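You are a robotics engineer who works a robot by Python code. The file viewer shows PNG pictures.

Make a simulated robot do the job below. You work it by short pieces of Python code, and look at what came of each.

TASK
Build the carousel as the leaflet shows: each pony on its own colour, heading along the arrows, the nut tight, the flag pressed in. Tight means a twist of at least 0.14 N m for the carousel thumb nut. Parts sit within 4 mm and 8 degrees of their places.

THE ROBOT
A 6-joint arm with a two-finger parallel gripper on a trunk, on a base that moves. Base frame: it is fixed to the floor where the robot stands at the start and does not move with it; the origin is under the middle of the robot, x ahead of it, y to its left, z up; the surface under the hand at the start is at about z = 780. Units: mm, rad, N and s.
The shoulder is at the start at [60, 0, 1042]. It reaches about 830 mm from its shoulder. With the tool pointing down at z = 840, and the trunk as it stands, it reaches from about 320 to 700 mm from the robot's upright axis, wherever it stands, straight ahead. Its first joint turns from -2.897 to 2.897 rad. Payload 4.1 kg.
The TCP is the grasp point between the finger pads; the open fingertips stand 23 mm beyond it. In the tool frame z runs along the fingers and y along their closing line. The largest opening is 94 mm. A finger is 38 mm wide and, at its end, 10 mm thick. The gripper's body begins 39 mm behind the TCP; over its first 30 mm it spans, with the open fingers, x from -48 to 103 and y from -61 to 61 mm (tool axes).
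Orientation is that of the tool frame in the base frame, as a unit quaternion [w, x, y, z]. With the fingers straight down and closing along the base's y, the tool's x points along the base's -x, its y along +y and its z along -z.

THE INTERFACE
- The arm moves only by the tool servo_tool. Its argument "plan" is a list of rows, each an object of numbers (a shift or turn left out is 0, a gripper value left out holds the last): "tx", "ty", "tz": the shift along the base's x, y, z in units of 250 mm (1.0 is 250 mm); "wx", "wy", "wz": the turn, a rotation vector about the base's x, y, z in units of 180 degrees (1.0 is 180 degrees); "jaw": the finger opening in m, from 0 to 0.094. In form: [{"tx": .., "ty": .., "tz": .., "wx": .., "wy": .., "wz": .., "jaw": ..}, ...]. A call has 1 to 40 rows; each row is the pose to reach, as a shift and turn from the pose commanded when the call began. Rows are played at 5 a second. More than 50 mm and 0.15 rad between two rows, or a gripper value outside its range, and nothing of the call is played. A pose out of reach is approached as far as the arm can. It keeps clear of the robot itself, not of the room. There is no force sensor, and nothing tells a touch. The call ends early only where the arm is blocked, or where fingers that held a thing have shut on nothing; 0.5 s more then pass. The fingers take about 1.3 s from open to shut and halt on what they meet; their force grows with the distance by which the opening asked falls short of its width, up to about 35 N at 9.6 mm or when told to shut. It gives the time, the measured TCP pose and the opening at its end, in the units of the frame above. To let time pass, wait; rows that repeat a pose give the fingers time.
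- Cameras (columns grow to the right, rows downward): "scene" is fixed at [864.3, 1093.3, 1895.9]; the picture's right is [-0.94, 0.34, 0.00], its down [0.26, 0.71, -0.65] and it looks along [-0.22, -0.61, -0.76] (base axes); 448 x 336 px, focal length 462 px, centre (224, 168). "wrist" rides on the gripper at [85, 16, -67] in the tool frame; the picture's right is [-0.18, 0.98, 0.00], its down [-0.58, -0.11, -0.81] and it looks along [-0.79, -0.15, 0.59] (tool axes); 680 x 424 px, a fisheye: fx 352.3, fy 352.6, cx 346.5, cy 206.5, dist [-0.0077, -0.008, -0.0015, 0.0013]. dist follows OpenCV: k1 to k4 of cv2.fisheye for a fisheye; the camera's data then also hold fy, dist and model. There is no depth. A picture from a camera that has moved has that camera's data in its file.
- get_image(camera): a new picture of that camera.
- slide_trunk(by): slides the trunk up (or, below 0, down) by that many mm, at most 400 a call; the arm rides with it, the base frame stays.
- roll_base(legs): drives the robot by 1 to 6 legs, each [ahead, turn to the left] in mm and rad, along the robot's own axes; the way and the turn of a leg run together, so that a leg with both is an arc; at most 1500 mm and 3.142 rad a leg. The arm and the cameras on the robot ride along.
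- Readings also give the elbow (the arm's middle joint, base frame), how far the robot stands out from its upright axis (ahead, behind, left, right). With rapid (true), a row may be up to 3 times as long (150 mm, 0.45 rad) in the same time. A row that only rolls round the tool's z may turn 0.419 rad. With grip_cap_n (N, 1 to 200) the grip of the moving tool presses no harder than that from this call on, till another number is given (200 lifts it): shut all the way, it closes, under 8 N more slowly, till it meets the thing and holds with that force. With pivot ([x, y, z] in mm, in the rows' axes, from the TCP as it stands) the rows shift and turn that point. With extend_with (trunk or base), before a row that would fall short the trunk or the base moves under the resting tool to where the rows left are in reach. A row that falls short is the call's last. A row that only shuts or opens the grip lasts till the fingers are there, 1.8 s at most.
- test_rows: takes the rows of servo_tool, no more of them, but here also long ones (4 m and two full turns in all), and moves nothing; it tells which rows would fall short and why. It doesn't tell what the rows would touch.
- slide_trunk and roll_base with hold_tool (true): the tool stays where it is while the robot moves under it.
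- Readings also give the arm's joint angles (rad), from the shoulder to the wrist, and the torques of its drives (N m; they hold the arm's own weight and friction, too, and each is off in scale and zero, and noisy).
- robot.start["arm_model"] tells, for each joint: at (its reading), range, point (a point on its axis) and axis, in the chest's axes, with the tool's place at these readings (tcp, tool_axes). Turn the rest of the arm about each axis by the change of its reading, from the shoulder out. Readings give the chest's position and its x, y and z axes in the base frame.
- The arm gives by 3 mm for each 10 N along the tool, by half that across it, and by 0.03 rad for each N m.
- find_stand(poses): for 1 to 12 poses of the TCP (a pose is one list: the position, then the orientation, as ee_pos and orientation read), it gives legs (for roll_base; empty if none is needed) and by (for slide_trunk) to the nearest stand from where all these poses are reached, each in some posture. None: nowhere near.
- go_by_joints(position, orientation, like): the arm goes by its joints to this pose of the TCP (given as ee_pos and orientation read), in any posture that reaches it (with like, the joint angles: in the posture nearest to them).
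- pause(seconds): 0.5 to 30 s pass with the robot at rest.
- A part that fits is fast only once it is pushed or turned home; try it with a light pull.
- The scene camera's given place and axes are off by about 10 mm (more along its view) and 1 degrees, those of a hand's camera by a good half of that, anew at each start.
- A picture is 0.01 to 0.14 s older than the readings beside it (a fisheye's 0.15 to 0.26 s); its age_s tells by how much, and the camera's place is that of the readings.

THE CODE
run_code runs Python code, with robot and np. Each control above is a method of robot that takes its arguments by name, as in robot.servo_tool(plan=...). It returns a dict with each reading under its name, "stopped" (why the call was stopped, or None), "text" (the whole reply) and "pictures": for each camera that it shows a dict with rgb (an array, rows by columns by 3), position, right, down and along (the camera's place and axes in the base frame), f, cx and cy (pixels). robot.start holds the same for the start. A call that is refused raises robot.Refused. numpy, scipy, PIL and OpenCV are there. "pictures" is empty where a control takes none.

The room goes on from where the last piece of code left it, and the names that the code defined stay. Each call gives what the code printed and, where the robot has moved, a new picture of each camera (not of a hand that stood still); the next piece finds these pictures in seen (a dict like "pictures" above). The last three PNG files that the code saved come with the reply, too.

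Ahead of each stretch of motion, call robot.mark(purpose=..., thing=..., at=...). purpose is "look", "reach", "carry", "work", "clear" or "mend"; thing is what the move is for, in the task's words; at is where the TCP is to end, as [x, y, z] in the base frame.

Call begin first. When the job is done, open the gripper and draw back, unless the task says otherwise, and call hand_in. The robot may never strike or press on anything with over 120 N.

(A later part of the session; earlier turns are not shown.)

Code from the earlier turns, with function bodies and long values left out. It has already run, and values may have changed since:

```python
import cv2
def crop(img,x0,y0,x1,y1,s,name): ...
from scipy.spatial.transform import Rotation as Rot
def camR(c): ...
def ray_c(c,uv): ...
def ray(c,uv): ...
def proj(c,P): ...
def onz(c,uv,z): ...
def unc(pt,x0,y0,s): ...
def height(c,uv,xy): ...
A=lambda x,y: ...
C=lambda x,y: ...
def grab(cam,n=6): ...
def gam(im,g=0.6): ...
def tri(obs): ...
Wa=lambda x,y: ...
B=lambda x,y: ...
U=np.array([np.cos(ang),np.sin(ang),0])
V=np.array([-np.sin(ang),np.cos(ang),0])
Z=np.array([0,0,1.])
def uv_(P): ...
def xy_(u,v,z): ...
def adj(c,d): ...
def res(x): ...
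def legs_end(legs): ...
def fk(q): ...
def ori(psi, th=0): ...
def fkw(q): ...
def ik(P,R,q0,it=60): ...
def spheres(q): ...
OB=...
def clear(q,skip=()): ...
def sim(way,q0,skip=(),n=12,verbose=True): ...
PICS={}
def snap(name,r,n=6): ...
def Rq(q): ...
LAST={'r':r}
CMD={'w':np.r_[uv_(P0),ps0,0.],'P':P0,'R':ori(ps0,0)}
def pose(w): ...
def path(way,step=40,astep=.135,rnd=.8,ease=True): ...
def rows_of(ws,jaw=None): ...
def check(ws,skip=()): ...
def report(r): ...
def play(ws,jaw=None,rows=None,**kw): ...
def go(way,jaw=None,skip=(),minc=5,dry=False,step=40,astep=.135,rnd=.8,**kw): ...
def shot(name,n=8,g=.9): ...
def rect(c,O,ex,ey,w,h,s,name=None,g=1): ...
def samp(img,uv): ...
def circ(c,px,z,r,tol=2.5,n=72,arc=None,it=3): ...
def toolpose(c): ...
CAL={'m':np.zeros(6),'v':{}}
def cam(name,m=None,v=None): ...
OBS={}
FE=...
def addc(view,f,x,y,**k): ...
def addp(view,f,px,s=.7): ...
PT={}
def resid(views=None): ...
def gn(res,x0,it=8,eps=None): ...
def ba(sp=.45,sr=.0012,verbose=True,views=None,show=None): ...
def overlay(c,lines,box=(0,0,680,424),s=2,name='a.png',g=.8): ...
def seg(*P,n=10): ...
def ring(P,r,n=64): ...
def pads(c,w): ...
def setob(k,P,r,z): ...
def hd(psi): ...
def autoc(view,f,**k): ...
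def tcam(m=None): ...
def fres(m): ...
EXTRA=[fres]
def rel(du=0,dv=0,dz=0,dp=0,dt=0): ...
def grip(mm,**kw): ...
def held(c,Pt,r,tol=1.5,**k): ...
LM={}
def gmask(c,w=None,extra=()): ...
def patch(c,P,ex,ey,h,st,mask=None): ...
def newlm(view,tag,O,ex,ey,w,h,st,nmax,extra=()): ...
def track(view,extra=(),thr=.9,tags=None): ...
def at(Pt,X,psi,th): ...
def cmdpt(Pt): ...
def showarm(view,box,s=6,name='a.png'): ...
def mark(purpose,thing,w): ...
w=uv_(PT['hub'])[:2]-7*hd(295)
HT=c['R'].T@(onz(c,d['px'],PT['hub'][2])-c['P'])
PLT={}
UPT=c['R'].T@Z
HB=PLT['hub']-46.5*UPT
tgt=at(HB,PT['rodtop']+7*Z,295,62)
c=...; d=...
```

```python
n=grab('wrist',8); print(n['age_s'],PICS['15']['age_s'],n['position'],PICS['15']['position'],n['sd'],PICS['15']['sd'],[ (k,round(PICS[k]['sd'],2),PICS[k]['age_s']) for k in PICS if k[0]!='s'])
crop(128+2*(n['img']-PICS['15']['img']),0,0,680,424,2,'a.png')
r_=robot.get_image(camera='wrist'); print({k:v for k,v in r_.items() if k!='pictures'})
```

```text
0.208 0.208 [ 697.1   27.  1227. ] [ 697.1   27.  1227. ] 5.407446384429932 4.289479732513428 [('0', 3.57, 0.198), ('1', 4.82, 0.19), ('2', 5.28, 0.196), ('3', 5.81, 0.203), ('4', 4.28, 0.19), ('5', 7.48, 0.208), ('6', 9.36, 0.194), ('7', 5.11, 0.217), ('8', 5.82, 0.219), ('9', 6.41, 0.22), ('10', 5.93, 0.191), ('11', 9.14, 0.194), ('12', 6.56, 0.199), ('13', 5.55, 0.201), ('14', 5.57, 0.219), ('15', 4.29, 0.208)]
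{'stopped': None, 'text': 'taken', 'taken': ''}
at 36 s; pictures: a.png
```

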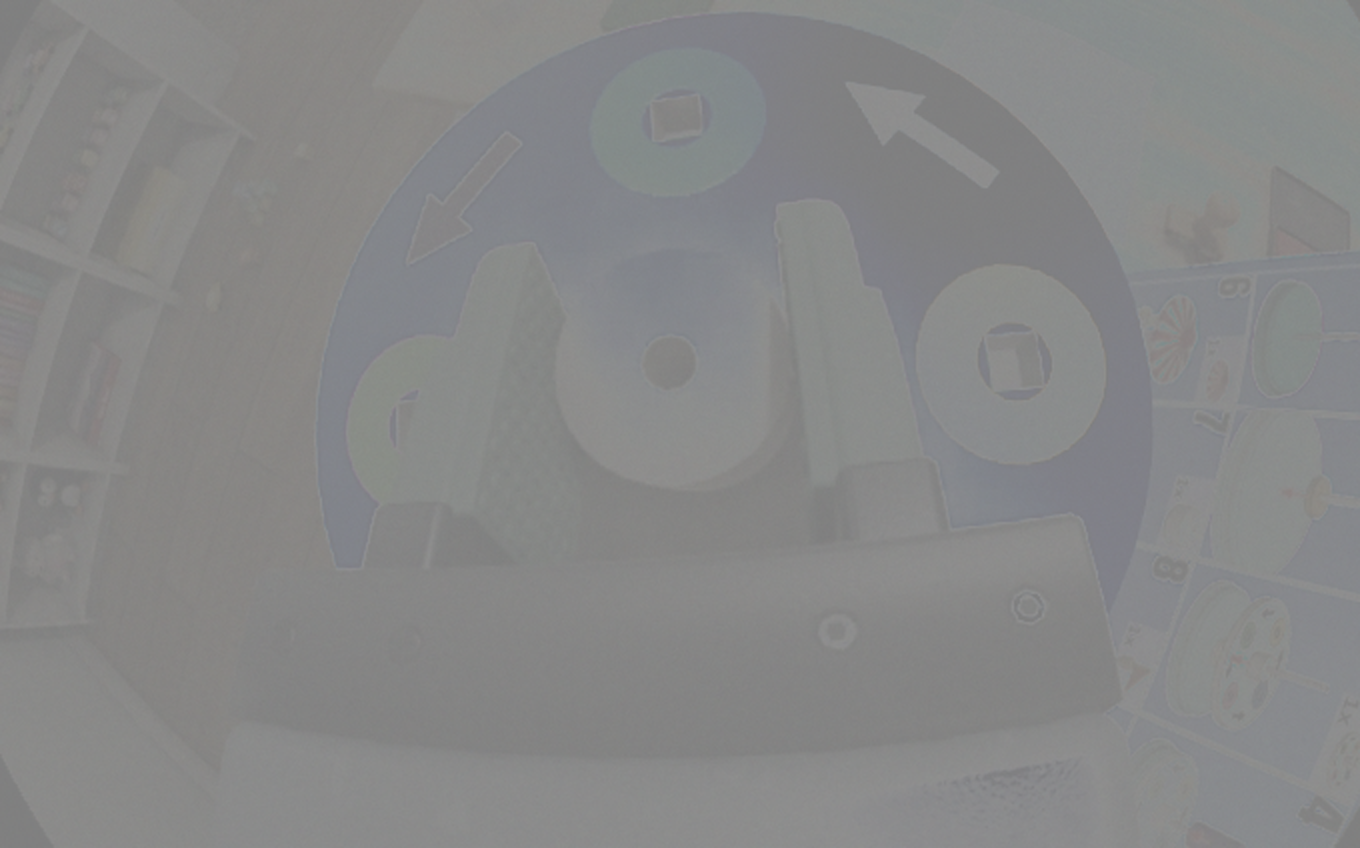

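```python
def settle(name):
    r=robot.pause(seconds=.5); LAST['r']=r; report(r); shot(name); return cam(name)
LAG={'1','2','3','4','5','7','8','9','10','11','12','13','15'}
def ba(sp=.55,sr=.0017,verbose=True,views=None,show=()):
    cnt={}
    ob={k:v for k,v in OBS.items() if views is None or k[0] in views}
    for (v,f) in ob: cnt[f]=cnt.get(f,0)+1
    F=[f for f in cnt if cnt[f]>1]; Vw=sorted({v for v,f in ob if f in F},key=int)
    for f in F:
        if f not in PT: PT[f]=tri([(cam(v),ob[(v,g)][0]) for v,g in ob if g==f])[0]
    by={v:(np.array([F.index(f) for (w,f) in ob if w==v and f in F]),np.array([ob[(w,f)][0] for (w,f) in ob if w==v and f in F]),np.array([ob[(w,f)][1] for (w,f) in ob if w==v and f in F])) for v in Vw}
    nv=len(Vw); N=6+6*nv+3*len(F)
    x=np.r_[CAL['m'],np.ravel([CAL['v'].get(v,np.zeros(6)) for v in Vw]),np.ravel([PT[f] for f in F])]
    pw=np.r_[[1/5]*3,[100]*3,np.ravel([[1/(1. if v in '12' and len(v)==1 else 1.8 if v in LAG else sp)]*3+[1/(.004 if v in LAG else sr)]*3 for v in Vw]),np.zeros(3*len(F))]
    for it in range(7):
        H=np.diag(pw**2+1e-8); g=pw**2*x; chi=np.sum((pw*x)**2); nr=0; m=x[:6]; P=x[6+6*nv:].reshape(-1,3)
        for k,v in enumerate(Vw):
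            i,px,s=by[v]; d=x[6+6*k:12+6*k]; c=cam(v,m,d); f0=proj(c,P[i]); r=(f0-px)/s[:,None]; e=1e-5
            Jc=np.stack([(proj(cam(v,m+e*a[:6],d+e*a[6:]),P[i])-f0)/e for a in np.eye(12)]+[(proj(c,P[i]+e*a)-f0)/e for a in np.eye(3)],-1)/s[:,None,None]
            for j in range(len(i)):
                w=1 if it<2 else 1/(1+(r[j]@r[j])/9); idx=np.r_[0:6,6+6*k:12+6*k,6+6*nv+3*i[j]:9+6*nv+3*i[j]]
                H[np.ix_(idx,idx)]+=w*Jc[j].T@Jc[j]; g[idx]+=w*Jc[j].T@r[j]
            chi+=np.sum(r**2); nr+=r.size
        for fn in EXTRA:
            r=fn(m); J=np.array([(fn(m+1e-5*a)-r)/1e-5 for a in np.eye(6)]).T; H[:6,:6]+=J.T@J; g[:6]+=J.T@r
        x=x-np.linalg.solve(H,g)
    sd=np.sqrt(np.abs(np.diag(np.linalg.inv(H)))); CAL['m']=x[:6]
    for i,v in enumerate(Vw): CAL['v'][v]=x[6+6*i:12+6*i]
    for i,f in enumerate(F): PT[f]=x[6+6*nv+3*i:9+6*nv+3*i]
    print('chi2 %.1f dof %d'%(chi,nr-3*len(F)),'mount',x[:3],np.degrees(x[3:6]),'sd',sd[:3],np.degrees(sd[3:6]))
    for v in Vw[-(12 if verbose==2 else 3):]: print(v,uv_(CAL['v'][v][:3]),np.degrees(CAL['v'][v][3:]),'n',len(by[v][0]),'maxres %.2f'%np.abs(proj(cam(v),[PT[F[i]] for i in by[v][0]])-by[v][1]).max())
    for i,f in enumerate(F):
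        if f in show: print(f,uv_(PT[f]),sd[6+6*nv+3*i:9+6*nv+3*i])
c=settle('16')
for f in ('hub','yellow','blue'): autoc('14',f,tol=3)
FE['nut']=(816.5,2.9); addc('14','nut',207,168,tol=1.2); addc('13','nut',212,173,tol=1.2)
pl=[ring(c['P']+c['R']@(PLT['hub']-30*UPT),102)]
newlm('10','G',xy_(1300,-1200,10),U,V,700,1500,4.,5)
newlm('10','T',xy_(100,-900,745),U,V,900,460,1.2,6)
for v in ('7','8','9','10','11','12'): track(v,thr=.92)
track('16',pl)
ba(show=['hub','yellow','nut','rodtop','sleeve','basetop','L0','L2'],verbose=2)
```

```text
t 37.0 stopped None cmd [ 690.76 -217.27 1119.2   295.     62.  ] err [-0.74  0.82  1.  ] deg [ 0.2  -0.14  0.09] width 39.4 chest z 1126.9
   q [0.106, 0.634, 0.0, 1.511, -1.389, 0.859, -1.203] tau [0.04, -17.33, 0.14, -8.08, -1.17, 0.54, -0.02]
cam in tool [ 85.41  17.34 -66.91] [-38.77 -46.74  92.3 ]
14 hub [-1.42 -3.17] r 4.41 frac 1.00
14 yellow [-0.68 -3.83] r 20.90 frac 0.99
14 blue [ 1.12 -2.89] r 20.90 frac 1.00
14 nut [-0.22  0.03] r 3.04 frac 0.97
13 nut [0.16 0.22] r 2.98 frac 0.99
G 5
T 6
7 tracked 1 ['G2']
8 tracked 2 ['G2', 'T5']
9 tracked 2 ['G2', 'T5']
10 tracked 0 []
11 tracked 0 []
12 tracked 0 []
16 tracked 9 ['L0', 'L3', 'L9', 'L12', 'L13', 'L14', 'L15', 'M9', 'T5']
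chi2 60.6 dof 207 mount [ 2.04  4.54 -0.9 ] [ 0.24 -0.07 -0.42] sd [0.67 0.43 0.76] [0.1  0.08 0.1 ]
3 [ 0.17 -0.82 -0.84] [-0.1   0.12 -0.14] n 20 maxres 0.57
4 [-0.63 -1.61  1.18] [-0.09 -0.07 -0.07] n 6 maxres 0.34
5 [-1.42  0.21 -0.06] [ 0.    0.08 -0.09] n 5 maxres 0.30
6 [ 0.13 -0.26 -0.31] [ 0.04 -0.02  0.05] n 3 maxres 0.34
7 [-0.14  0.53  0.09] [0.1  0.41 0.26] n 28 maxres 0.38
8 [-0.82  1.71 -0.75] [-0.02  0.01  0.03] n 24 maxres 0.14
9 [-0.02 -0.17  1.95] [ 0.02 -0.01 -0.01] n 23 maxres 0.18
10 [-0.62  0.15  2.25] [-0.01  0.01 -0.02] n 15 maxres 0.15
12 [0.18 0.02 0.79] [ 0.03 -0.03 -0.02] n 5 maxres 0.13
13 [0.15 0.1  2.78] [-0.1  -0.05  0.  ] n 3 maxres 0.07
14 [ 0.15  0.49 -0.2 ] [ 0.01 -0.    0.03] n 4 maxres 0.03
16 [ 0.14 -0.22 -0.37] [-0.02 -0.07 -0.04] n 9 maxres 1.38
hub [570.85 148.77 832.87] [0.44 0.45 1.02]
yellow [598.82  88.96 802.69] [0.48 0.46 1.01]
sleeve [726.33 208.89 891.7 ] [0.54 0.54 1.06]
nut [733.52 133.1  816.33] [0.82 0.51 1.16]
basetop [ 694.09 -223.55  818.52] [0.95 0.61 1.61]
rodtop [ 693.56 -223.31 1063.95] [0.75 0.6  1.81]
L0 [ 468.75 -318.11  900.57] [1.11 1.33 2.15]
L2 [ 479.04 -239.79  887.67] [0.9  0.91 1.82]
at 37 s; pictures: scene, wrist, a.png
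```

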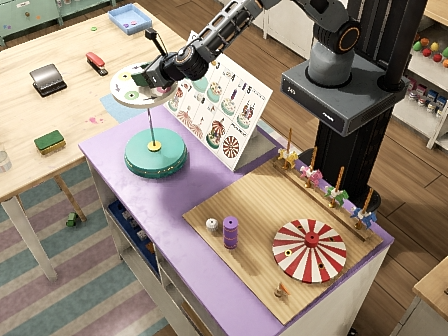

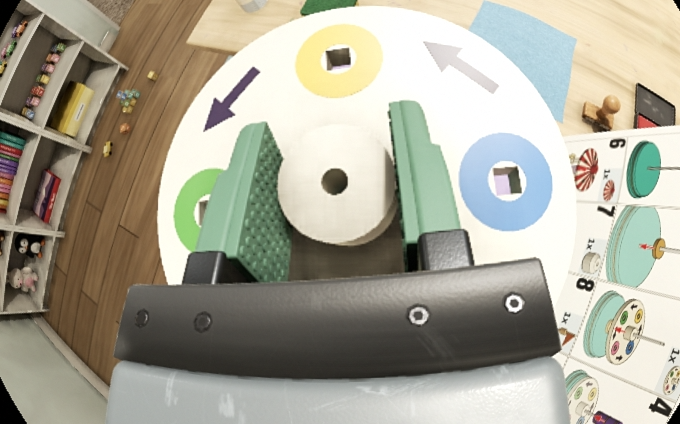

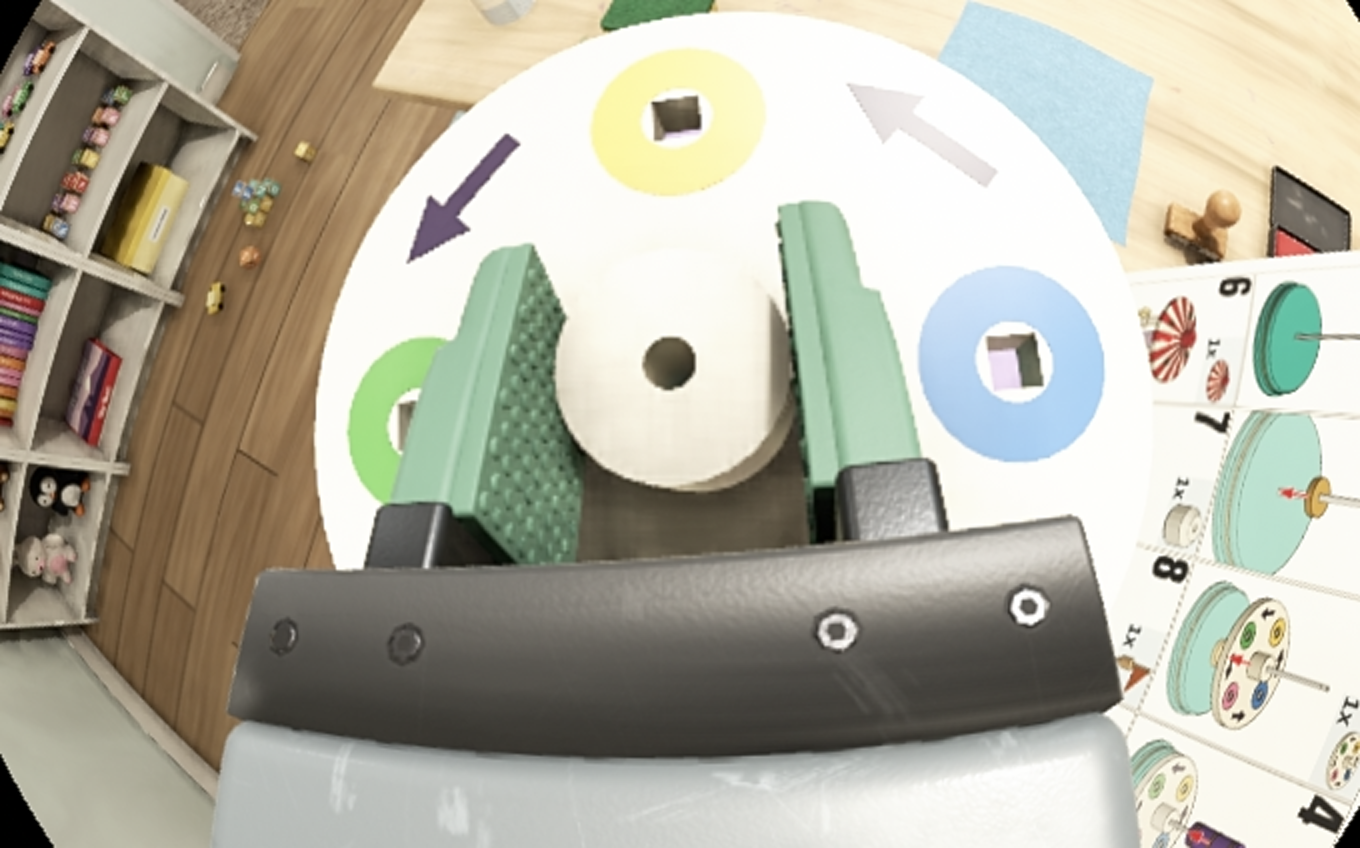

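```python
dn=xy_(541-394,0,780-1042); dn/=np.linalg.norm(dn)
def ncc(a,b): a=a-a.mean(); b=b-b.mean(); return (a*b).sum()/np.sqrt((a*a).sum()*(b*b).sum()+1e-9)
def autolm(va,vb,tag,nmax=40,ea=(),eb=(),keep=lambda w:True,dmin=150):
    a,b=cam(va),cam(vb); ma,mb=gmask(a,extra=ea),gmask(b,extra=eb)
    cs=cv2.goodFeaturesToTrack(cv2.GaussianBlur(a['img'].mean(2),(0,0),1),120,.02,20,blockSize=9,mask=cv2.erode(ma,np.ones((25,25))))[:,0]; k=0
    for px in cs:
        d=ray(a,px)[0]; best=(0,)
        e1=np.cross(d,Z); e1/=np.linalg.norm(e1); e2=np.cross(d,e1)
        for dist in 1/np.linspace(1/dmin,1/3500,90):
            P=a['position']+d*dist; st=dist/352*.45; Bp=patch(b,P,e1,e2,10,2*st,mb)
            if Bp is None: continue
            s=ncc(patch(a,P,e1,e2,10,2*st),Bp)
            if s>best[0]: best=(s,P,st)
        if best[0]<.85: continue
        s,P,st=best; w=uv_(P)
        if not keep(w): continue
        if 370<w[0]<560 and -430<w[1]<10 and w[2]>790: e1,e2=V,dn
        elif abs(w[2]-760)<35 or w[2]<40: e1,e2=U,V
        T=patch(a,P,e1,e2,20,st,ma)
        if T is None: continue
        n='%s%d'%(tag,k); LM[n]=(T,e1,e2,st); PT[n]=P; OBS[(va,n)]=(proj(a,P)[0],.25); k+=1
        if k>=nmax: break
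    print(tag,k)
autolm('16','10','A',50,ea=pl,dmin=220)
track('10',thr=.93); ba()
for v in ('3','7','8','9','11','12','13','14'): track(v,thr=.94)
track('16',pl); ba(show=['hub','rodtop'],verbose=2)
def prune(t=.9):
    cnt={}
    for v,f in OBS: cnt[f]=cnt.get(f,0)+1
    bad=[(v,f) for (v,f),(px,s) in OBS.items() if f in LM and cnt[f]>1 and np.abs(proj(cam(v),PT[f])[0]-px).max()>t]
    for k in bad: OBS.pop(k)
    print('pruned',bad)
prune(); ba(show=['hub','rodtop'])
c=cam('14'); PLT={f:c['R'].T@(PT[f]-c['P']) for f in ('hub','yellow','blue','green','pink')}; UPT=c['R'].T@Z; HB=PLT['hub']-46.5*UPT
c=cam('16'); print(PLT['hub'],'bottom offset',uv_(PT['rodtop']-c['P']-c['R']@HB),'up',uv_(c['R']@UPT)*57.3,uv_(c['P'])-CMD['w'][:3])
```

```text
A 27
10 tracked 27 ['A0', 'A1', 'A2', 'A3', 'A4', 'A5', 'A6', 'A7', 'A8', 'A9', 'A10', 'A11', 'A12', 'A13', 'A14', 'A15', 'A16', 'A17', 'A18', 'A19', 'A20', 'A21', 'A22', 'A23', 'A24', 'A25', 'A26']
chi2 66.2 dof 234 mount [ 2.08  4.55 -0.93] [ 0.24 -0.07 -0.42] sd [0.67 0.43 0.75] [0.1  0.08 0.09]
13 [0.16 0.1  2.79] [-0.1  -0.05  0.  ] n 3 maxres 0.07
14 [ 0.16  0.48 -0.2 ] [ 0.01 -0.    0.04] n 4 maxres 0.03
16 [ 0.09 -0.2  -0.36] [-0.02 -0.08 -0.03] n 36 maxres 1.43
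3 tracked 3 ['A1', 'A23', 'A25']
7 tracked 16 ['A0', 'A1', 'A2', 'A5', 'A7', 'A8', 'A10', 'A14', 'A15', 'A17', 'A19', 'A20', 'A21', 'A23', 'A24', 'A25']
8 tracked 15 ['A0', 'A1', 'A2', 'A5', 'A7', 'A8', 'A10', 'A14', 'A15', 'A17', 'A19', 'A20', 'A23', 'A24', 'A25']
9 tracked 15 ['A0', 'A1', 'A2', 'A5', 'A7', 'A8', 'A10', 'A14', 'A15', 'A17', 'A19', 'A20', 'A23', 'A24', 'A25']
11 tracked 8 ['A3', 'A4', 'A8', 'A9', 'A12', 'A14', 'A19', 'A26']
12 tracked 4 ['A2', 'A3', 'A14', 'A19']
13 tracked 0 []
14 tracked 0 []
16 tracked 1 ['L5']
chi2 87.1 dof 358 mount [ 2.07  4.56 -0.96] [ 0.24 -0.07 -0.43] sd [0.66 0.43 0.75] [0.1  0.08 0.09]
4 [-0.63 -1.68  1.25] [-0.07 -0.06 -0.08] n 6 maxres 0.33
5 [-1.42  0.21 -0.06] [ 0.01  0.08 -0.1 ] n 5 maxres 0.28
6 [ 0.13 -0.25 -0.31] [ 0.04 -0.02  0.05] n 3 maxres 0.36
7 [-0.15  0.53  0.19] [0.1  0.4  0.26] n 44 maxres 0.36
8 [-0.74  1.5  -0.59] [-0.01  0.01 -0.01] n 39 maxres 0.25
9 [ 0.05 -0.31  2.11] [ 0.02 -0.02 -0.03] n 38 maxres 0.19
10 [-0.64  0.13  2.28] [-0.03 -0.   -0.02] n 42 maxres 0.35
11 [ 0.48 -0.25 -0.27] [-0.01  0.04  0.07] n 8 maxres 0.48
12 [0.2  0.01 0.88] [ 0.04 -0.   -0.04] n 9 maxres 0.20
13 [0.16 0.09 2.78] [-0.1  -0.05 -0.01] n 3 maxres 0.07
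14 [ 0.15  0.48 -0.21] [ 0.01 -0.    0.02] n 4 maxres 0.02
16 [ 0.08 -0.15 -0.41] [-0.02 -0.08 -0.01] n 37 maxres 1.47
hub [570.84 148.79 832.91] [0.44 0.45 1.01]
rodtop [ 693.66 -223.37 1063.67] [0.68 0.55 1.4 ]
pruned [('16', 'L9')]
chi2 60.5 dof 357 mount [ 2.07  4.56 -0.96] [ 0.24 -0.07 -0.42] sd [0.66 0.43 0.75] [0.1  0.08 0.09]
13 [0.16 0.09 2.79] [-0.1  -0.05 -0.01] n 3 maxres 0.07
14 [ 0.15  0.48 -0.2 ] [ 0.01 -0.    0.02] n 4 maxres 0.02
16 [ 0.08 -0.16 -0.43] [-0.02 -0.08 -0.01] n 36 maxres 0.22
hub [570.83 148.79 832.91] [0.44 0.45 1.01]
rodtop [ 693.67 -223.36 1063.66] [0.68 0.55 1.4 ]
[ 1.71 -0.06  7.05] bottom offset [ 1.21  0.16 -8.17] up [ 0.    0.03 57.3 ] [-1.34  0.12  0.93]
at 37 s; pictures: none, as the robot has not moved
```

```python
def locate(name,ex=lambda c:[],show=()):
    c=settle(name); track(name,ex(c),thr=.92); ba(); prune(); ba(show=show); c=cam(name); print('actual-cmd',uv_(c['P'])-CMD['w'][:3],uv_(np.degrees(Rot.from_matrix(c['R']@CMD['R'].T).as_rotvec()))); return c
plx=lambda c:[ring(c['P']+c['R']@(PLT['hub']-30*UPT),102)]
play([rel(.6,.1,-2.5),rel(1.0,.15,-5)])
c=locate('17',plx); print('bottom offset',uv_(PT['rodtop']-c['P']-c['R']@HB),'up',uv_(c['R']@UPT)*57.3)
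```

```text
t 37.8 stopped None cmd [ 691.76 -217.12 1114.2   295.     62.  ] err [-1.12  0.03 -0.  ] deg [ 0.13 -0.16 -0.09] width 39.4 chest z 1126.9
   q [0.106, 0.646, 0.0, 1.511, -1.398, 0.857, -1.189] tau [0.14, -17.65, 0.39, -8.02, -1.27, 0.45, 0.07]
t 38.3 stopped None cmd [ 691.76 -217.12 1114.2   295.     62.  ] err [-1.18 -0.16  0.1 ] deg [ 0.13 -0.16 -0.09] width 39.6 chest z 1126.9
   q [0.106, 0.646, 0.0, 1.511, -1.398, 0.857, -1.189] tau [0.11, -17.43, 0.43, -7.94, -1.19, 0.56, 0.03]
cam in tool [ 85.03  16.58 -66.18] [-38.73 -46.85  92.1 ]
17 tracked 38 ['L0', 'L3', 'L5', 'L9', 'L11', 'L12', 'L13', 'L14', 'L15', 'M9', 'T5', 'A0', 'A1', 'A2', 'A3', 'A4', 'A5', 'A6', 'A7', 'A8', 'A9', 'A10', 'A11', 'A12', 'A13', 'A14', 'A15', 'A16', 'A17', 'A18', 'A19', 'A20', 'A21', 'A22', 'A23', 'A24', 'A25', 'A26']
chi2 153.2 dof 432 mount [ 2.19  4.61 -1.08] [ 0.24 -0.09 -0.41] sd [0.65 0.42 0.74] [0.09 0.08 0.09]
14 [ 0.16  0.45 -0.21] [0.   0.   0.02] n 4 maxres 0.02
16 [ 0.11 -0.39 -0.36] [-0.03 -0.05 -0.03] n 36 maxres 0.22
17 [-0.01  0.35 -0.09] [ 0.03 -0.05  0.03] n 38 maxres 2.46
pruned [('17', 'L9')]
chi2 69.8 dof 431 mount [ 2.19  4.61 -1.08] [ 0.24 -0.09 -0.41] sd [0.65 0.42 0.74] [0.09 0.08 0.09]
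14 [ 0.16  0.45 -0.21] [0.   0.   0.02] n 4 maxres 0.02
16 [ 0.12 -0.39 -0.35] [-0.03 -0.05 -0.03] n 36 maxres 0.22
17 [-0.02  0.34 -0.11] [ 0.04 -0.05  0.03] n 37 maxres 0.38
actual-cmd [-1.45 -0.38 -0.01] [ 0.13 -0.18  0.09]
bottom offset [ 0.28  0.32 -1.85] up [ 0.01  0.02 57.3 ]
at 38 s; pictures: scene, wrist, a.png
```

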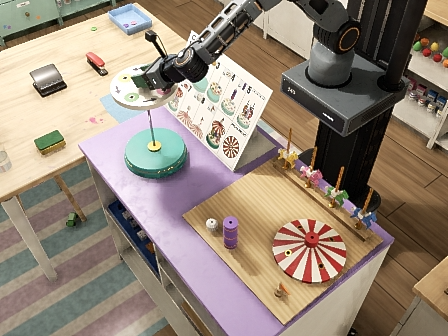

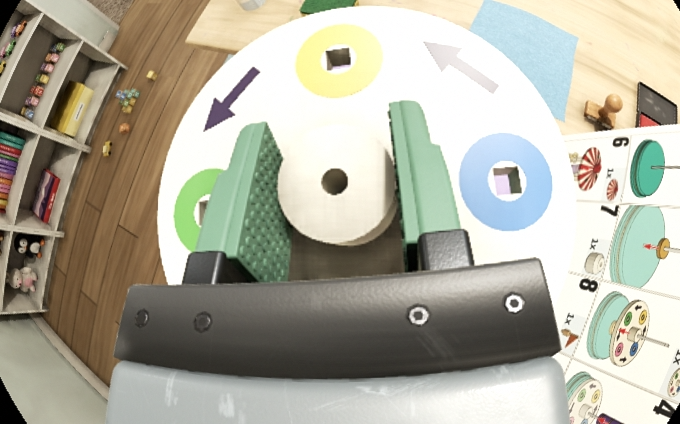

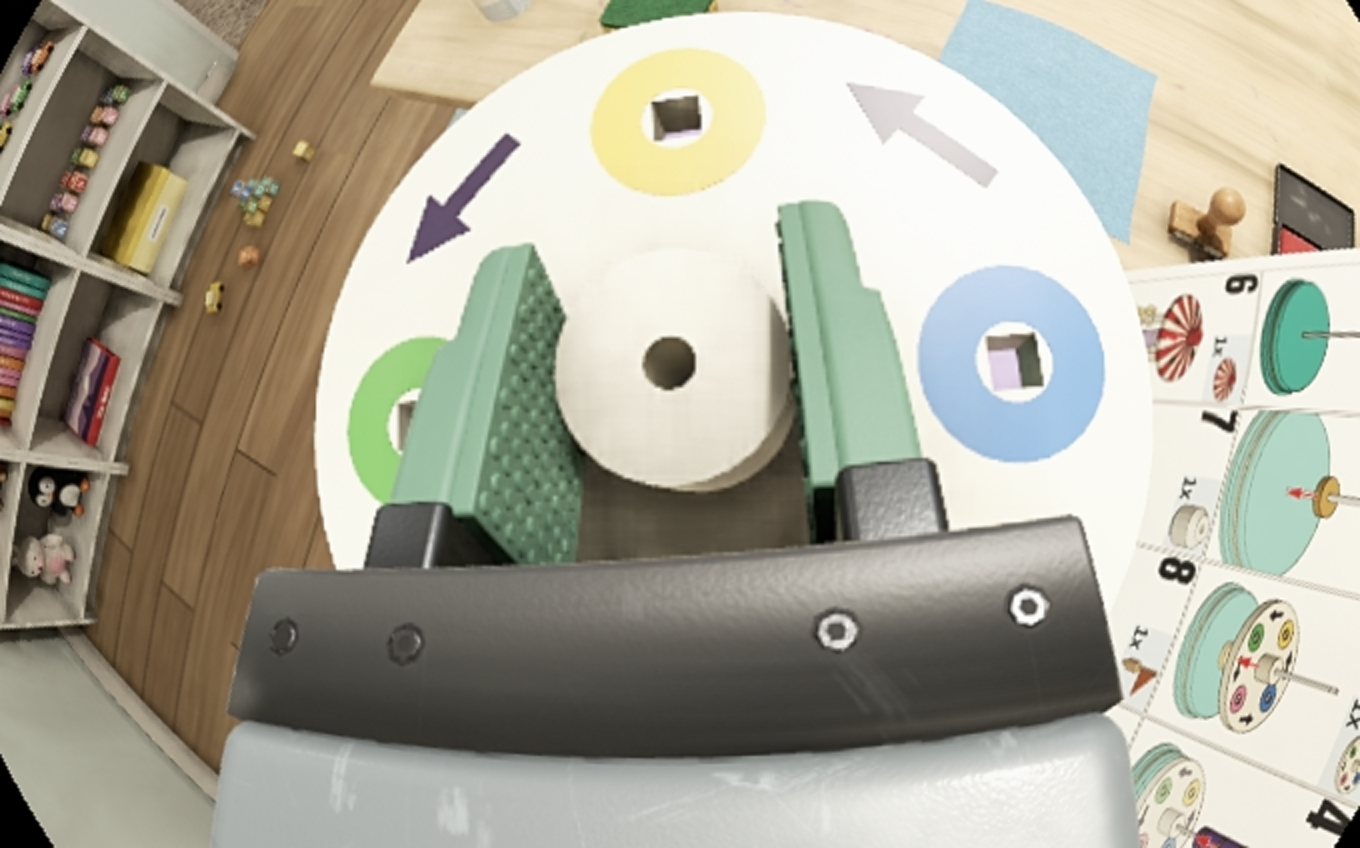

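```python
LM.pop('L9'); [OBS.pop(k) for k in list(OBS) if k[1]=='L9']
r=play([rel(.2,.3,-1.5),rel(.2,.3,-3.5),rel(.2,.3,-6),rel(.2,.3,-9)])
shot('18'); c=cam('18')
for f in ('hub','yellow','blue'): held(c,PLT[f],FE[f][1],2)
```

```text
t 39.4 stopped None cmd [ 691.96 -216.82 1105.2   295.     62.  ] err [-0.26 -1.18 -0.3 ] deg [ 0.13 -0.16 -0.09] width 39.6 chest z 1126.9
   q [0.106, 0.663, 0.0, 1.515, -1.415, 0.853, -1.162] tau [0.28, -17.38, 0.16, -8.25, -1.18, 0.58, 0.0]
cam in tool [ 84.38  15.89 -67.6 ] [-38.73 -46.88  92.14]
held [ 1.71 -0.04  7.04] r 4.40 frac 1.00 [334.24 180.96]
held [ 6.13  0.25 79.53] r 20.91 frac 1.00 [337.78  58.23]
held [-24.5   66.05  20.66] r 20.84 frac 1.00 [507.06 180.21]
at 39 s; pictures: scene, wrist, a.png
```

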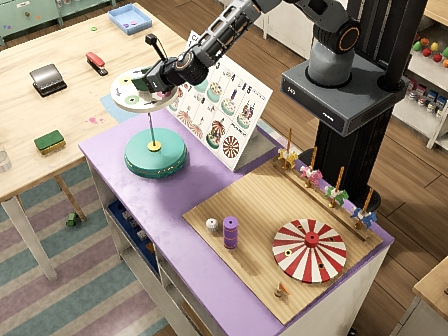

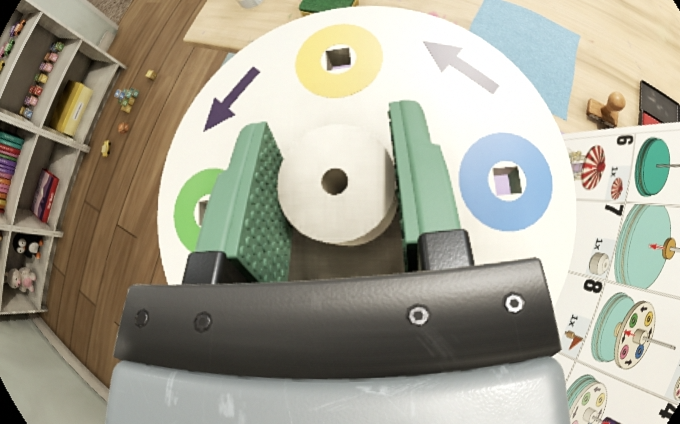

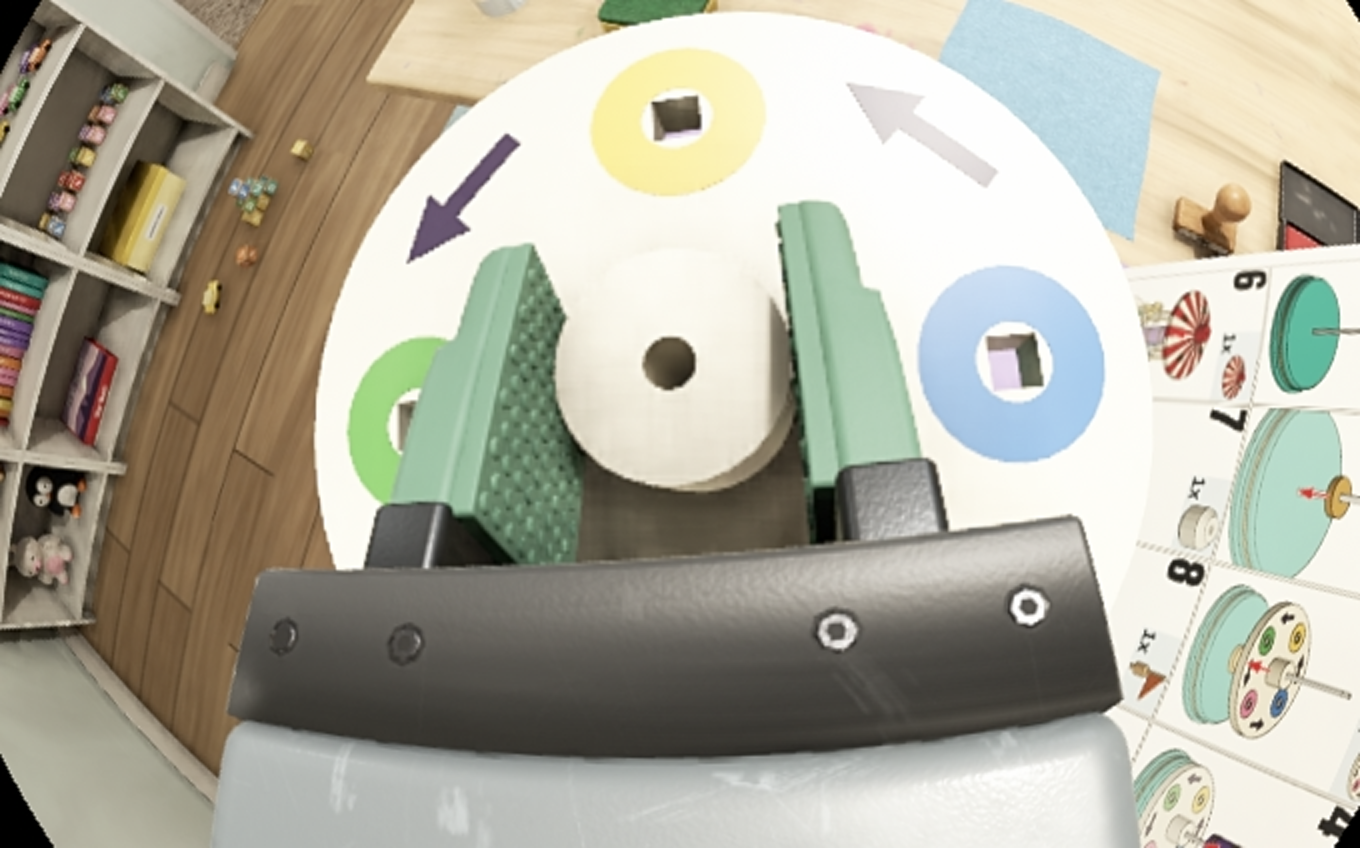

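```python
OB.pop('plat'); OB.pop('hub')
r=go([rel(0,0,-227)],skip=('rod',),step=24)
shot('19'); c=cam('19'); LAG|={'18','19'}
for f in ('hub','yellow','blue'): held(c,PLT[f],FE[f][1],2)
```

```text
12 rows; q [ 0.11  1.15  1.39 -1.74  0.86 -0.68] ikerr 0.0 lim 0.90 dq 0.06 [(35, 'base', 'body'), (67, 'table', 'body'), (101, 'leaf', 'fore'), (197, 'py', 'fore')]
t 42.3 stopped None cmd [ 691.96 -216.82  878.2   295.     62.  ] err [-2.45  0.13  1.4 ] deg [ 0.13 -0.16 -0.09] width 39.6 chest z 1126.9
   q [0.106, 1.148, 0.0, 1.401, -1.745, 0.857, -0.667] tau [0.16, -19.91, -0.16, -6.01, -0.8, 1.05, -0.02]
cam in tool [ 84.26  15.52 -65.7 ] [-38.71 -46.89  92.24]
held [2.01 0.77 7.6 ] r 4.81 frac 0.38 [336.52 178.77]
held [ 6.13  0.26 79.53] r 20.93 frac 1.00 [337.81  58.21]
held [-24.5   66.05  20.67] r 20.88 frac 1.00 [507.07 180.18]
at 42 s; pictures: scene, wrist, a.png
```

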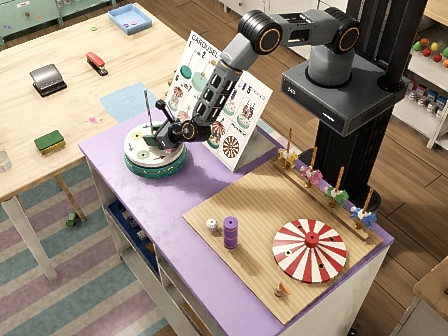

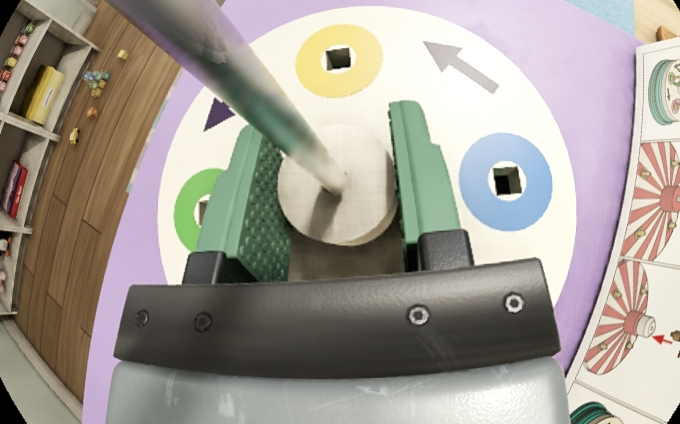

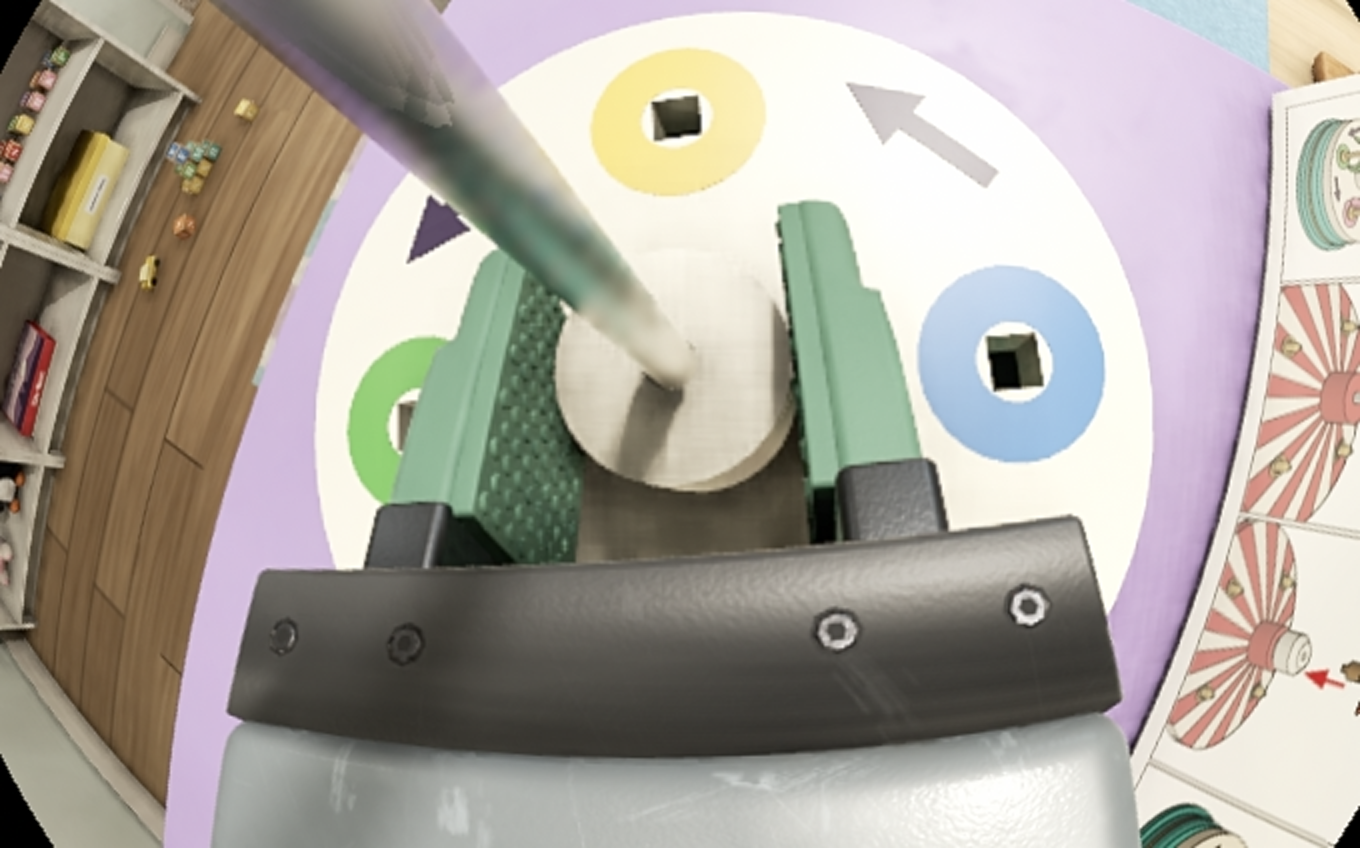

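```python
mark('clear','platform',CMD['w'])
grip(66); shot('20'); c=cam('20')
rodx=lambda c,z0=830:[np.vstack([ring([*PT['rodtop'][:2],z],6,12) for z in (z0,min(1064,c['position'][2]-15))])]
track('20',plx(c)+rodx(c),thr=.92); ba(); c=cam('20')
for f in ('yellow','blue','green'): d=held(c,PLT[f],FE[f][1],2); print(uv_(d['ctr']))
setob('plat',PT['rodtop'],99,846); setob('hub',PT['rodtop'],20,876)
w=uv_(PT['sleeve'])[:2]-7*hd(335)
mark('reach','sleeve',[*w,858])
way=[rel(*(-55*hd(295)),35),(650,80,950,320,62),(*(w-62*hd(335)),945,333,62),(*(w-50*hd(335)),905,335,62)]
go(way,dry=True); go(way); shot('21'); LAG.add('21')
```

```text
t 43.2 stopped None cmd [ 691.96 -216.82  878.2   295.     62.  ] err [-2.32  0.19  1.5 ] deg [ 0.21 -0.28  0.17] width 65.6 chest z 1126.9
   q [0.106, 1.148, 0.0, 1.401, -1.744, 0.857, -0.667] tau [0.16, -17.54, 0.18, -5.04, -0.57, 0.79, 0.0]
cam in tool [ 84.11  15.11 -65.82] [-38.89 -46.66  92.39]
20 tracked 9 ['F4', 'A4', 'A8', 'A12', 'A14', 'A19', 'A21', 'A24', 'A26']
chi2 75.9 dof 449 mount [ 2.17  4.59 -1.07] [ 0.24 -0.08 -0.41] sd [0.65 0.42 0.74] [0.09 0.08 0.09]
16 [ 0.11 -0.38 -0.33] [-0.03 -0.06 -0.  ] n 36 maxres 0.26
17 [-0.03  0.34 -0.1 ] [ 0.04 -0.06  0.06] n 37 maxres 0.39
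20 [ 0.05 -0.01 -0.07] [-0.02  0.04 -0.06] n 9 maxres 0.33
held [ 5.61  0.57 78.56] r 20.63 frac 1.00 [338.64  59.98]
[ 720.19 -282.24  847.15]
held [-24.63  65.64  20.42] r 20.49 frac 0.57 [506.26 180.92]
[ 633.48 -250.48  847.54]
held [-24.68 -66.59  21.96] r 21.03 frac 0.28 [207.37 210.84]
[ 753.79 -195.63  847.33]
15 rows; q [-0.65  1.09  1.41 -1.65  0.89 -0.73] ikerr 0.0 lim 0.80 dq 0.09 [(16, 'plat', 'body'), (21, 'rod', 'cam'), (43, 'base', 'body'), (56, 'hub', 'body')]
every row is in reach
15 rows; q [-0.65  1.09  1.41 -1.65  0.89 -0.73] ikerr 0.0 lim 0.80 dq 0.09 [(16, 'plat', 'body'), (21, 'rod', 'cam'), (43, 'base', 'body'), (56, 'hub', 'body')]
t 46.7 stopped None cmd [674.67 232.88 905.   335.    62.  ] err [-0.97 -0.85  1.8 ] deg [ 0.2  -0.15 -0.24] width 65.6 chest z 1126.9
   q [-0.654, 1.093, 0.0, 1.414, -1.651, 0.892, -0.728] tau [0.33, -18.07, 0.36, -5.12, -0.68, 0.68, 0.06]
cam in tool [ 82.65  15.78 -66.92] [-38.84 -46.75  92.32]
at 47 s; pictures: scene, wrist, a.png
```

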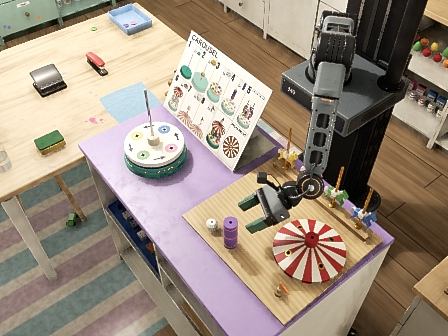

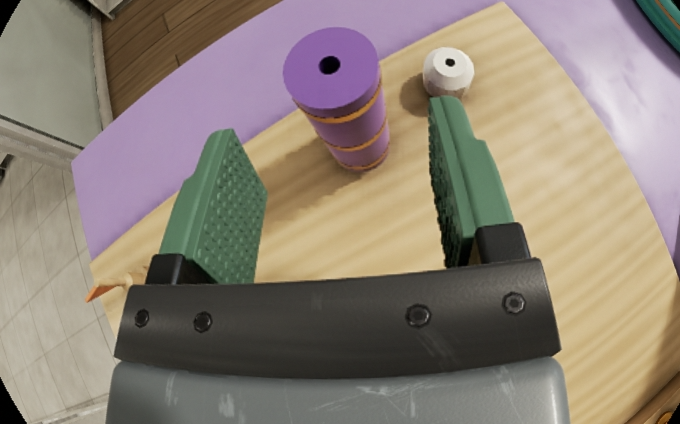

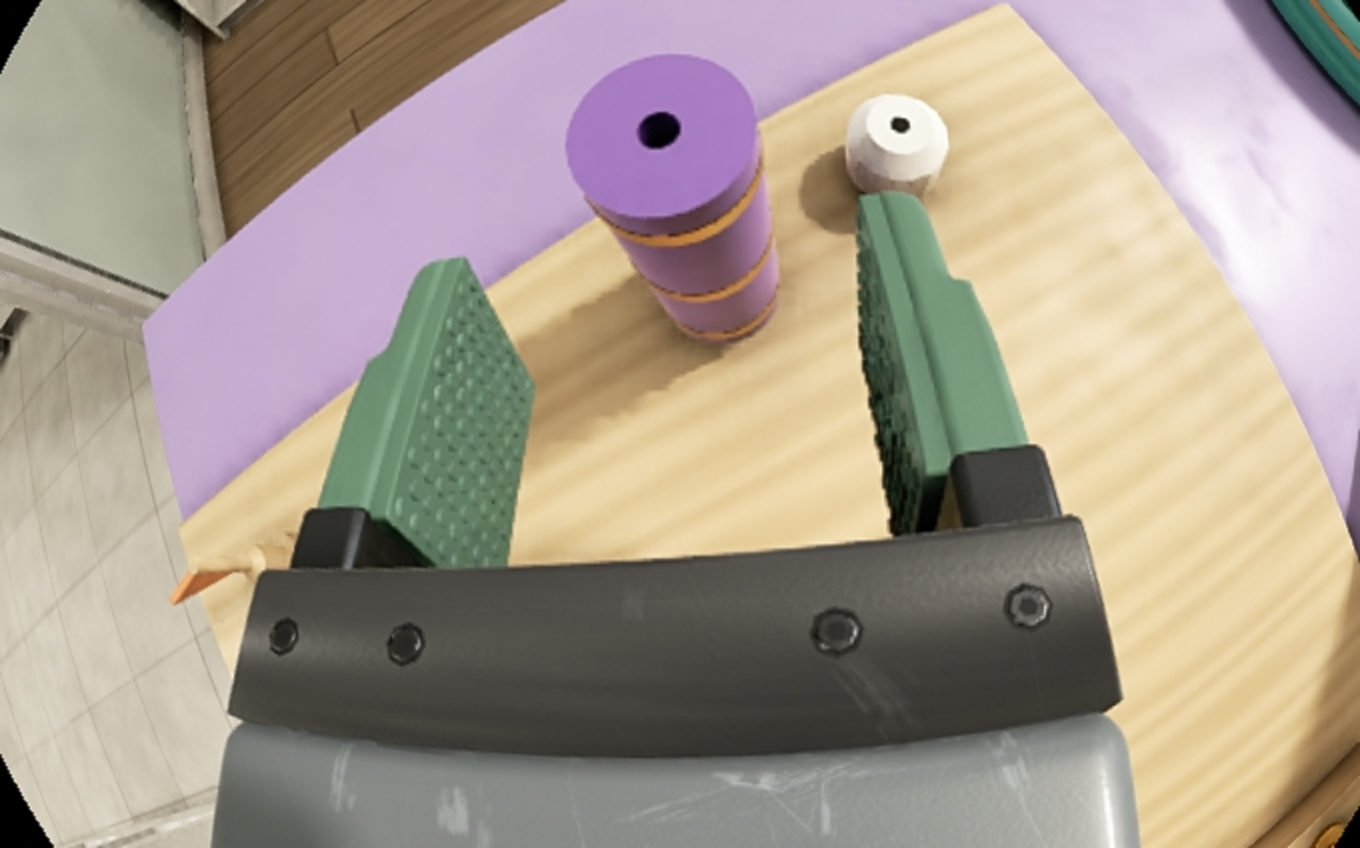

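```python
FE['sleeve']=(891.7,19.9)
autoc('21','sleeve'); addc('21','nut',900,125,tol=1.2); addp('21','bc1',Wa(1008,3),1)
ba(show=['sleeve','nut'])
w=uv_(PT['sleeve'])[:2]-7*hd(335)+[.8,.5]
go([(*w,858,335,62)],step=25); grip(0); shot('22'); c=cam('22')
print(c['R'].T@(PT['sleeve']-c['P'])); held(c,c['R'].T@(PT['sleeve']-c['P']),20,2.5);
```

```text
21 sleeve [ 0.74 -1.88] r 19.94 frac 0.92
21 nut [-0.02 -0.24] r 3.05 frac 1.00
chi2 78.0 dof 455 mount [ 2.17  4.56 -1.11] [ 0.24 -0.07 -0.41] sd [0.64 0.42 0.73] [0.09 0.08 0.09]
17 [-0.02  0.34 -0.11] [ 0.05 -0.06  0.06] n 37 maxres 0.39
20 [ 0.06 -0.01 -0.07] [-0.02  0.04 -0.06] n 9 maxres 0.33
21 [-1.2   0.74  0.97] [-0.1   0.03 -0.05] n 3 maxres 0.34
sleeve [726.29 208.71 892.06] [0.54 0.52 1.01]
nut [733.91 132.97 816.23] [0.71 0.48 1.09]
5 rows; q [-0.57  1.29  1.18 -1.68  0.84 -0.79] ikerr 0.0 lim 0.77 dq 0.07 [(10, 'sleeve', 'body'), (47, 'table', 'body'), (54, 'roof', 'body'), (55, 'roof2', 'body')]
t 48.2 stopped None cmd [720.75 212.17 858.   335.    62.  ] err [-2.2   1.21 -0.4 ] deg [ 0.23 -0.17 -0.08] width 65.6 chest z 1126.9
   q [-0.574, 1.285, 0.0, 1.176, -1.679, 0.838, -0.782] tau [-0.17, -19.24, 0.2, -5.53, -0.7, 0.78, 0.06]
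t 49.7 stopped None cmd [720.75 212.17 858.   335.    62.  ] err [-2.16  1.62 -0.4 ] deg [ 0.05 -0.09 -0.2 ] width 36.7 chest z 1126.9
   q [-0.574, 1.286, 0.0, 1.173, -1.677, 0.84, -0.785] tau [-0.09, -18.53, 0.1, -5.61, -0.57, 0.64, 0.05]
cam in tool [ 86.34  16.39 -67.12] [-38.77 -46.78  92.26]
[33.86  0.93 -7.96]
held [33.6  -0.22 -8.44] r 20.23 frac 0.90 [303.13 143.57]
at 50 s; pictures: scene, wrist, a.png
```

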